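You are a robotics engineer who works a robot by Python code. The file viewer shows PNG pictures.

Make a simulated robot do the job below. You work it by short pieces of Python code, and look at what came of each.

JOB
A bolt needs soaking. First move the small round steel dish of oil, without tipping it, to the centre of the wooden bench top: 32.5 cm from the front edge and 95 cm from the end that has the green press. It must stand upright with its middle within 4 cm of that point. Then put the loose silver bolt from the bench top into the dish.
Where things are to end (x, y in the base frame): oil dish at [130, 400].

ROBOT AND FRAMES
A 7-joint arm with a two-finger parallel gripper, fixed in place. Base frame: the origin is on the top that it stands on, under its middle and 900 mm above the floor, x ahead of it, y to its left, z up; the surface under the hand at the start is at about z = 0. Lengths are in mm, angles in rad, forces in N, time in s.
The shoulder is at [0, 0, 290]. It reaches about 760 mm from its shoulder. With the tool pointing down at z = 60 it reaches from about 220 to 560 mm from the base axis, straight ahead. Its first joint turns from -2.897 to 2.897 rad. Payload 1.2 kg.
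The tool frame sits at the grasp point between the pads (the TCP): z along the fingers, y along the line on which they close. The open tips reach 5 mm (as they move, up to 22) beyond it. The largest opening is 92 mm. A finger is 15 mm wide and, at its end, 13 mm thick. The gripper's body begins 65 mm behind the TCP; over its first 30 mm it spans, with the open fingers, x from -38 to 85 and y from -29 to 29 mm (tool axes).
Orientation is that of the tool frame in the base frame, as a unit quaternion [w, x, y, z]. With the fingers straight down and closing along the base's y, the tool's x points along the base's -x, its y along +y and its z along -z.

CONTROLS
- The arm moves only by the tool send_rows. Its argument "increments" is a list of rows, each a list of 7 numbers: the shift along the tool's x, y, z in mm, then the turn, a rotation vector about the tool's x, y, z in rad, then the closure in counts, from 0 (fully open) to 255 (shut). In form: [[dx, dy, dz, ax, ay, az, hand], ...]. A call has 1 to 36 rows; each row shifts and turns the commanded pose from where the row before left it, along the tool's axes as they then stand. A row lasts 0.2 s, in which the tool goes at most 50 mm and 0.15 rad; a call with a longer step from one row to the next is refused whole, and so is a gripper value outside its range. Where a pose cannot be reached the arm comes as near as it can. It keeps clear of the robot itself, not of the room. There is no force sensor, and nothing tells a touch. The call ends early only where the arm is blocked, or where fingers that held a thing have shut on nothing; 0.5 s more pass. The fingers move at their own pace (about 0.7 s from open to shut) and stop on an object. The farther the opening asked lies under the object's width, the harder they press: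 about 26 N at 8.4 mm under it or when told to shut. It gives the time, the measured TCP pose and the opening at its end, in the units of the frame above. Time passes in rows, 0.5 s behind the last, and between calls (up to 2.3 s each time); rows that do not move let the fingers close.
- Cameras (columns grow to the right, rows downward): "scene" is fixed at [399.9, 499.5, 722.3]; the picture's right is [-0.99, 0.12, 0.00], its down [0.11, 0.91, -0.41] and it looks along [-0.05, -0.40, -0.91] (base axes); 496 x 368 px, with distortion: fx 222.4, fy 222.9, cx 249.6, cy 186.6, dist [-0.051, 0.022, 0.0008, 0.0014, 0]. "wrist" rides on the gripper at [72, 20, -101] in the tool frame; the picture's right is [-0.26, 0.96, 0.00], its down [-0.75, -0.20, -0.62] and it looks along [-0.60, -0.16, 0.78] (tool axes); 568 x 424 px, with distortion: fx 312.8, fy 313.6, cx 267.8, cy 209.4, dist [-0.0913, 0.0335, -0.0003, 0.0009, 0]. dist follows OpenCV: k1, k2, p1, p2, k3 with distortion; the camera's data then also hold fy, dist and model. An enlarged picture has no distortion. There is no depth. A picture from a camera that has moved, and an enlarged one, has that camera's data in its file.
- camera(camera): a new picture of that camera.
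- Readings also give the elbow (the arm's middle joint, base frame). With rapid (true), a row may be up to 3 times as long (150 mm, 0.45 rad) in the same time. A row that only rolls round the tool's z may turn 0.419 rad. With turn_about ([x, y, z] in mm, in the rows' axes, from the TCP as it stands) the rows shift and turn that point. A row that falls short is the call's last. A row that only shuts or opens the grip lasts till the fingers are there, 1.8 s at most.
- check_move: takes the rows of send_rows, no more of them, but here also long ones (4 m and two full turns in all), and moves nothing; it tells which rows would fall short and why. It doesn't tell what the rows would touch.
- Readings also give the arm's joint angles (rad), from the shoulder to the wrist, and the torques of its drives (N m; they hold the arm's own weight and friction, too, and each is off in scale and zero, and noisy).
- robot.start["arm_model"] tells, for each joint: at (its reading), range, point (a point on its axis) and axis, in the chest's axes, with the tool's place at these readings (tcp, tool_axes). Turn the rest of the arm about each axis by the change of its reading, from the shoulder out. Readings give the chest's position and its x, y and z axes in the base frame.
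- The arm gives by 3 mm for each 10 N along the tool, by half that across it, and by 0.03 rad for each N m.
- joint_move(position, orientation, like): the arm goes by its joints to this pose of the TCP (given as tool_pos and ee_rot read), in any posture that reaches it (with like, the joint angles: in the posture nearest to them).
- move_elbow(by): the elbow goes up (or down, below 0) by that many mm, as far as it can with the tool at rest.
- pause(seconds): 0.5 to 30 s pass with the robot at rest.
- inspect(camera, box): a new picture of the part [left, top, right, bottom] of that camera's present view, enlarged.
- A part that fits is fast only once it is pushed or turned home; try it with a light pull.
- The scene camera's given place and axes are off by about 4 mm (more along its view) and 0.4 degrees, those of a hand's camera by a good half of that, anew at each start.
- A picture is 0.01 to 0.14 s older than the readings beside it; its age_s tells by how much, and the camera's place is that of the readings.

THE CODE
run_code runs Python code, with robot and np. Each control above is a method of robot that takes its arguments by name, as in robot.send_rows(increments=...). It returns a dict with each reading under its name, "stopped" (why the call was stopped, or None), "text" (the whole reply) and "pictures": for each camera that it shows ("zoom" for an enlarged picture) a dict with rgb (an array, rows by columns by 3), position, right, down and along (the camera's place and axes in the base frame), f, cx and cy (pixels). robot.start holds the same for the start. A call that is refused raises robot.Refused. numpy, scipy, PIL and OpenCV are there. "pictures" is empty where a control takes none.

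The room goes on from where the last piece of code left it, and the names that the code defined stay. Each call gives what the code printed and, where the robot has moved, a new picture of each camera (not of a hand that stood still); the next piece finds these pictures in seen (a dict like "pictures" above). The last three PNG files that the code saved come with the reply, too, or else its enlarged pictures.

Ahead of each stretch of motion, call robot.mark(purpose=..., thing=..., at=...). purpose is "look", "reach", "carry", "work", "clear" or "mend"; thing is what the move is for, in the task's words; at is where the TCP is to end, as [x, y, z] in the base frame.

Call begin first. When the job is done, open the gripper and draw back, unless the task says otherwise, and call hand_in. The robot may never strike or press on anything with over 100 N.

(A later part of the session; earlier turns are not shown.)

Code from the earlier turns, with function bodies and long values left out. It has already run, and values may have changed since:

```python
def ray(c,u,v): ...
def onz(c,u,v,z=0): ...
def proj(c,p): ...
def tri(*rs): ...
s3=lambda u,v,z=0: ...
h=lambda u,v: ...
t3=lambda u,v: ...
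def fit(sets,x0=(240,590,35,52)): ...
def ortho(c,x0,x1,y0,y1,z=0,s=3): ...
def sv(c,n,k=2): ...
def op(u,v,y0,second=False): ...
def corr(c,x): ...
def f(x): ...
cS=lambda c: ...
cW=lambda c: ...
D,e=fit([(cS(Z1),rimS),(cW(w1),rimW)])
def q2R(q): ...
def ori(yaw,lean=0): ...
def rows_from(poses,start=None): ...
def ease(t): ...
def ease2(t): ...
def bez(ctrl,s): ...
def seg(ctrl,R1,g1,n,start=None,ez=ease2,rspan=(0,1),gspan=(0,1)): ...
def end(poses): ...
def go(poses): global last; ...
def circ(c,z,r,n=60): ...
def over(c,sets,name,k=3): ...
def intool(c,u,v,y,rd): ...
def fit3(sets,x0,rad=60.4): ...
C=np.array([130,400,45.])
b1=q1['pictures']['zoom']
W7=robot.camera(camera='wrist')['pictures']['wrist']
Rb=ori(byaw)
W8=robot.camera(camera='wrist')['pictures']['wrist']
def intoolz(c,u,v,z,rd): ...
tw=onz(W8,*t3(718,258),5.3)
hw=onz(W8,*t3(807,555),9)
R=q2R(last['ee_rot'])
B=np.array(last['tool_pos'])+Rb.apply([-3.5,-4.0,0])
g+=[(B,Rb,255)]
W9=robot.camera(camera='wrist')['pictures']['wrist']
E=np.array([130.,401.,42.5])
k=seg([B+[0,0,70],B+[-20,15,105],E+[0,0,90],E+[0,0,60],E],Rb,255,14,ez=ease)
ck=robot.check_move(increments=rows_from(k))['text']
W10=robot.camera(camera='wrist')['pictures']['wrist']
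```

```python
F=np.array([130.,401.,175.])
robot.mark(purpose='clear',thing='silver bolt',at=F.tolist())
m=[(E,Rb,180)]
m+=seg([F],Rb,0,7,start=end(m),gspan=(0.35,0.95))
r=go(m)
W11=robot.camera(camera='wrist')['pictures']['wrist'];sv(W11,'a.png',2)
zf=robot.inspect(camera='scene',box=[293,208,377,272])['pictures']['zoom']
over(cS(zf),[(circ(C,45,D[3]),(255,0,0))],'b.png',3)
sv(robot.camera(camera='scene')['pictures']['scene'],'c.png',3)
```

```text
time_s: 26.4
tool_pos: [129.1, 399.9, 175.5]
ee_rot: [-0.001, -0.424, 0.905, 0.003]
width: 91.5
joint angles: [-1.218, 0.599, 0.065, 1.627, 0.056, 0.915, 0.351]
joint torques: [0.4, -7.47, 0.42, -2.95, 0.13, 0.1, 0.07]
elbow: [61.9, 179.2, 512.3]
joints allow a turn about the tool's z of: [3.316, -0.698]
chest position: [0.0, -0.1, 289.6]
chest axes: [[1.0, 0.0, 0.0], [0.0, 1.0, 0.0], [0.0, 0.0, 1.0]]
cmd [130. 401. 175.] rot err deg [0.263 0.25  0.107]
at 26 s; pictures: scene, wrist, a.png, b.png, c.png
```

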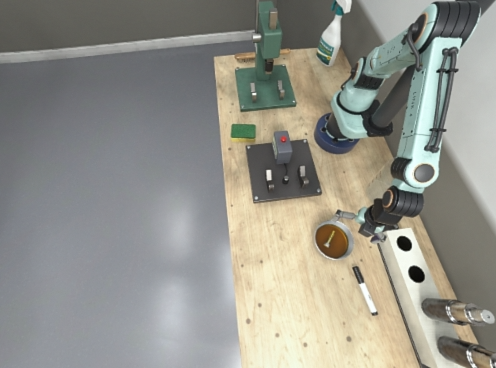

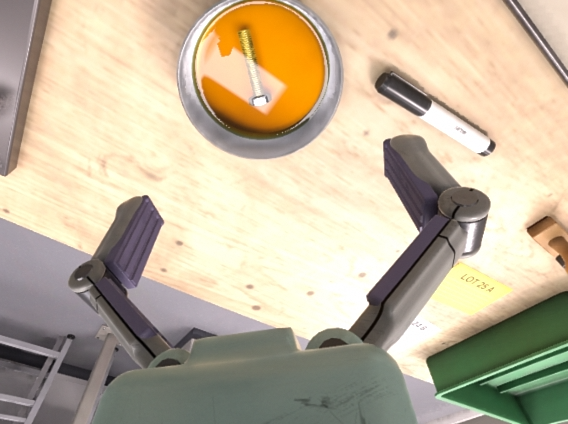

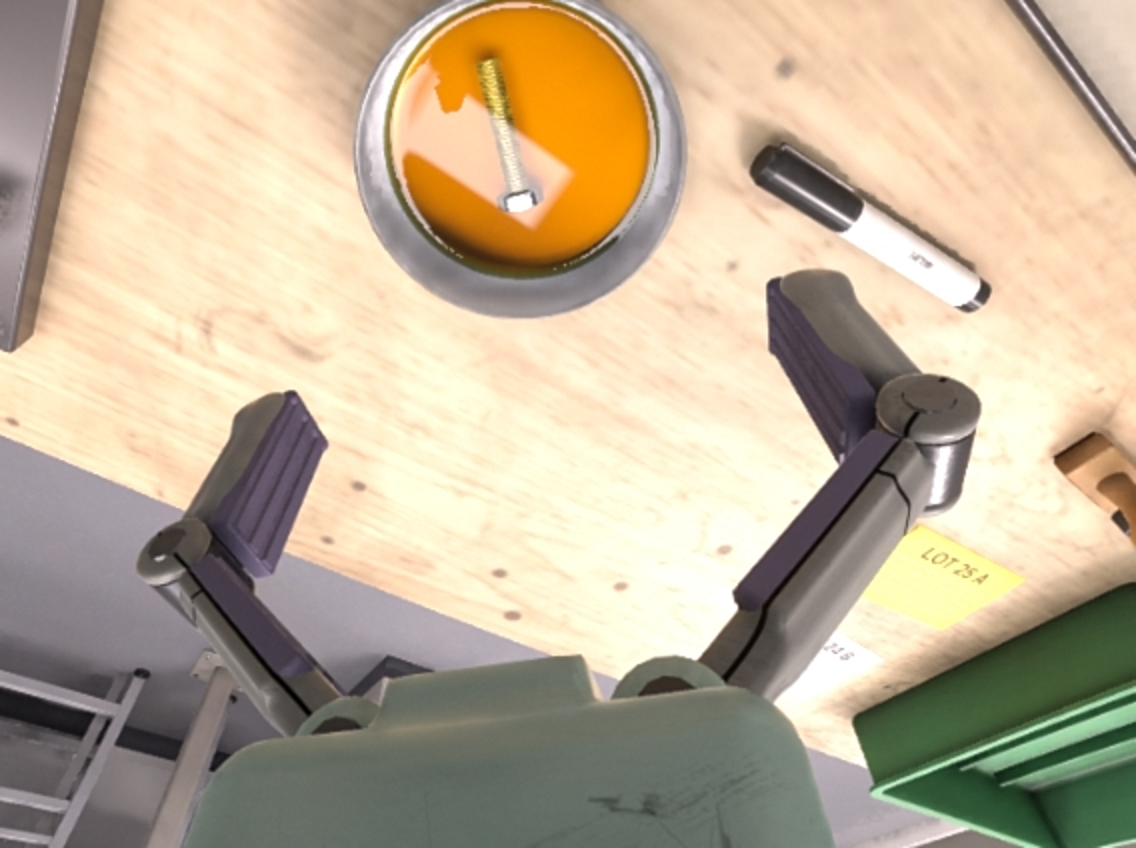

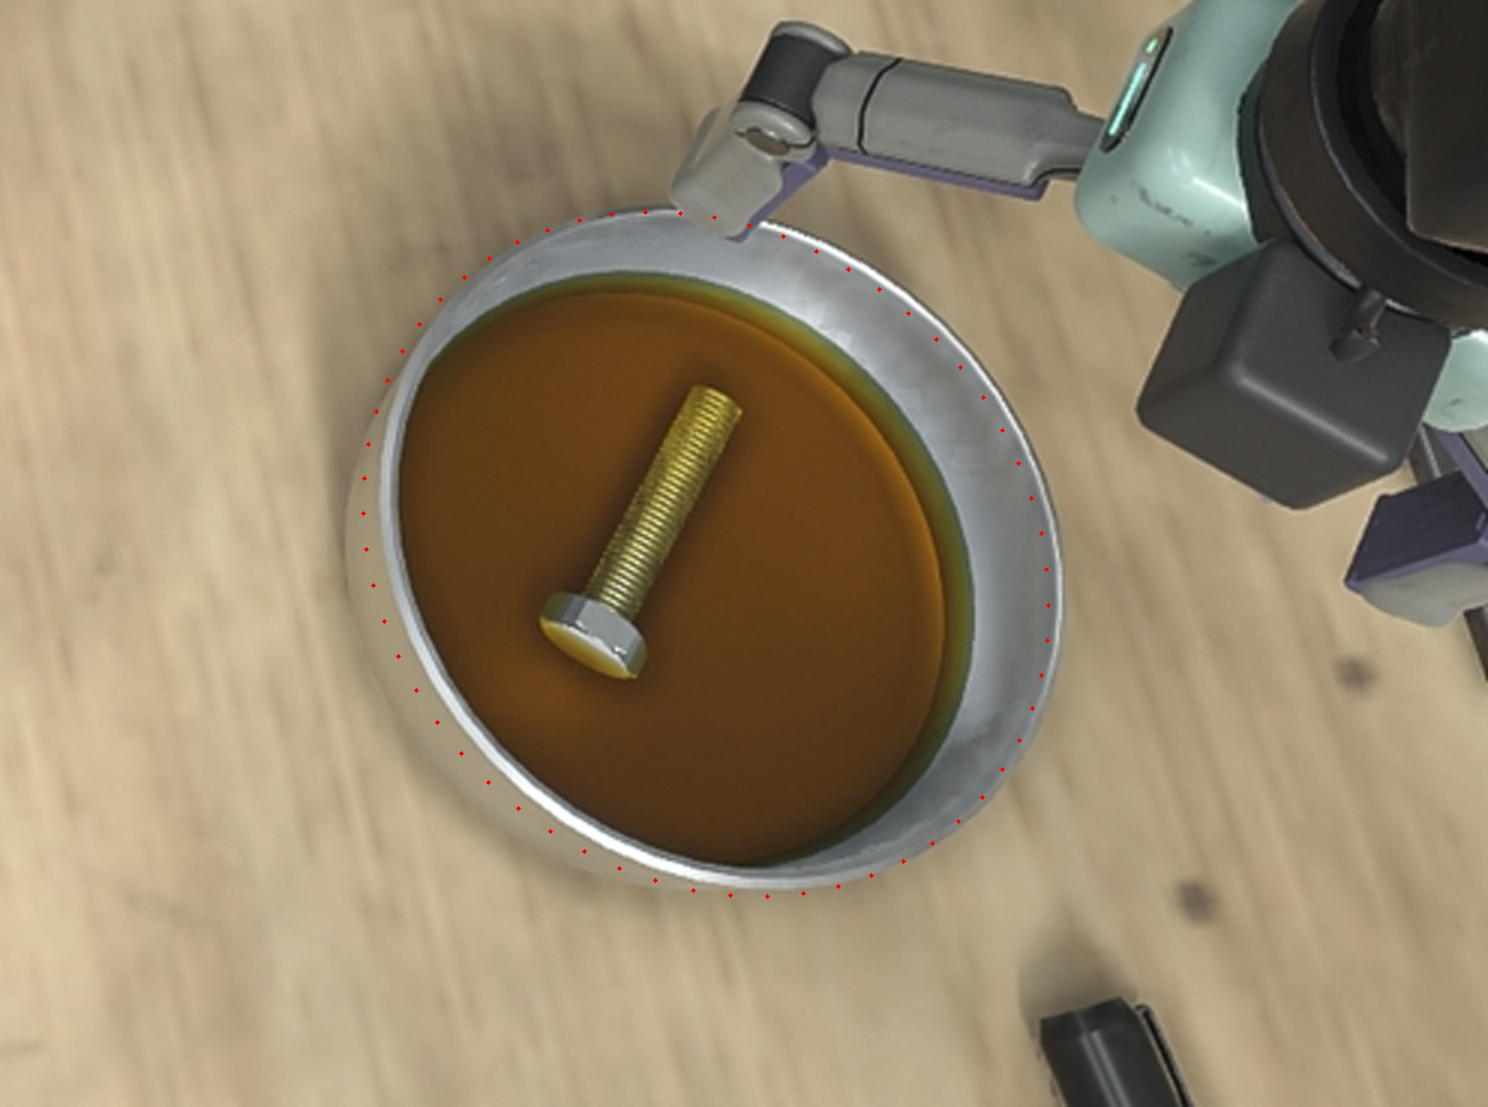

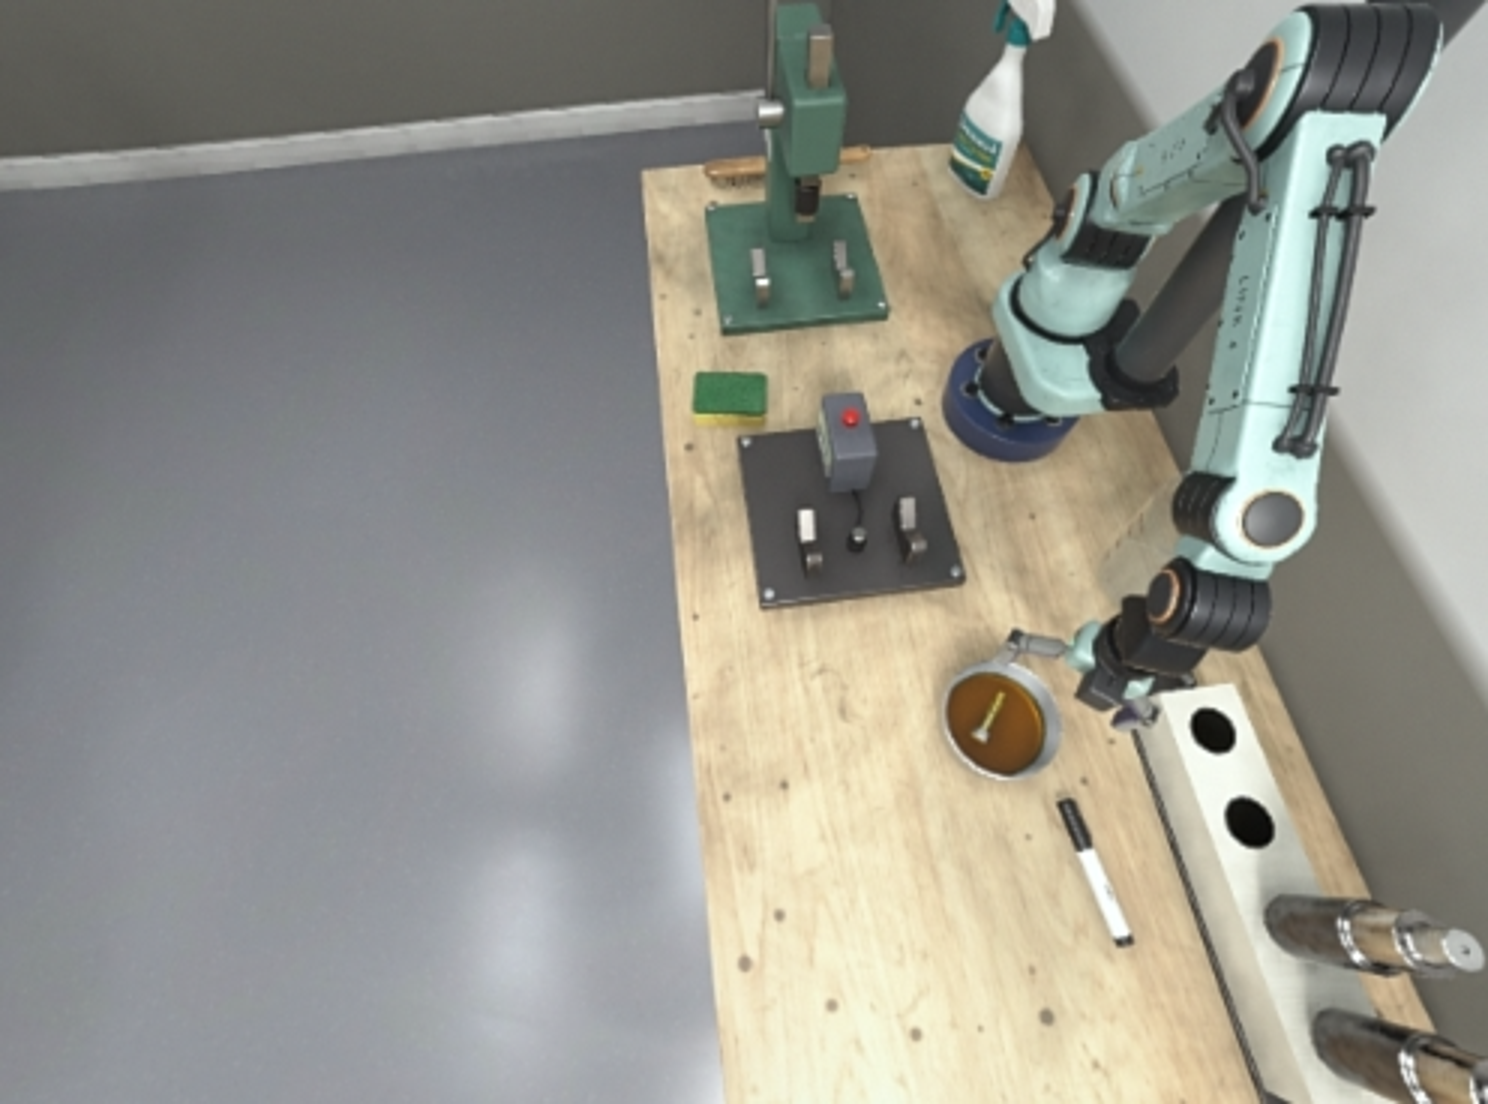

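Request:
hand_in()

```text
Handed in.
```

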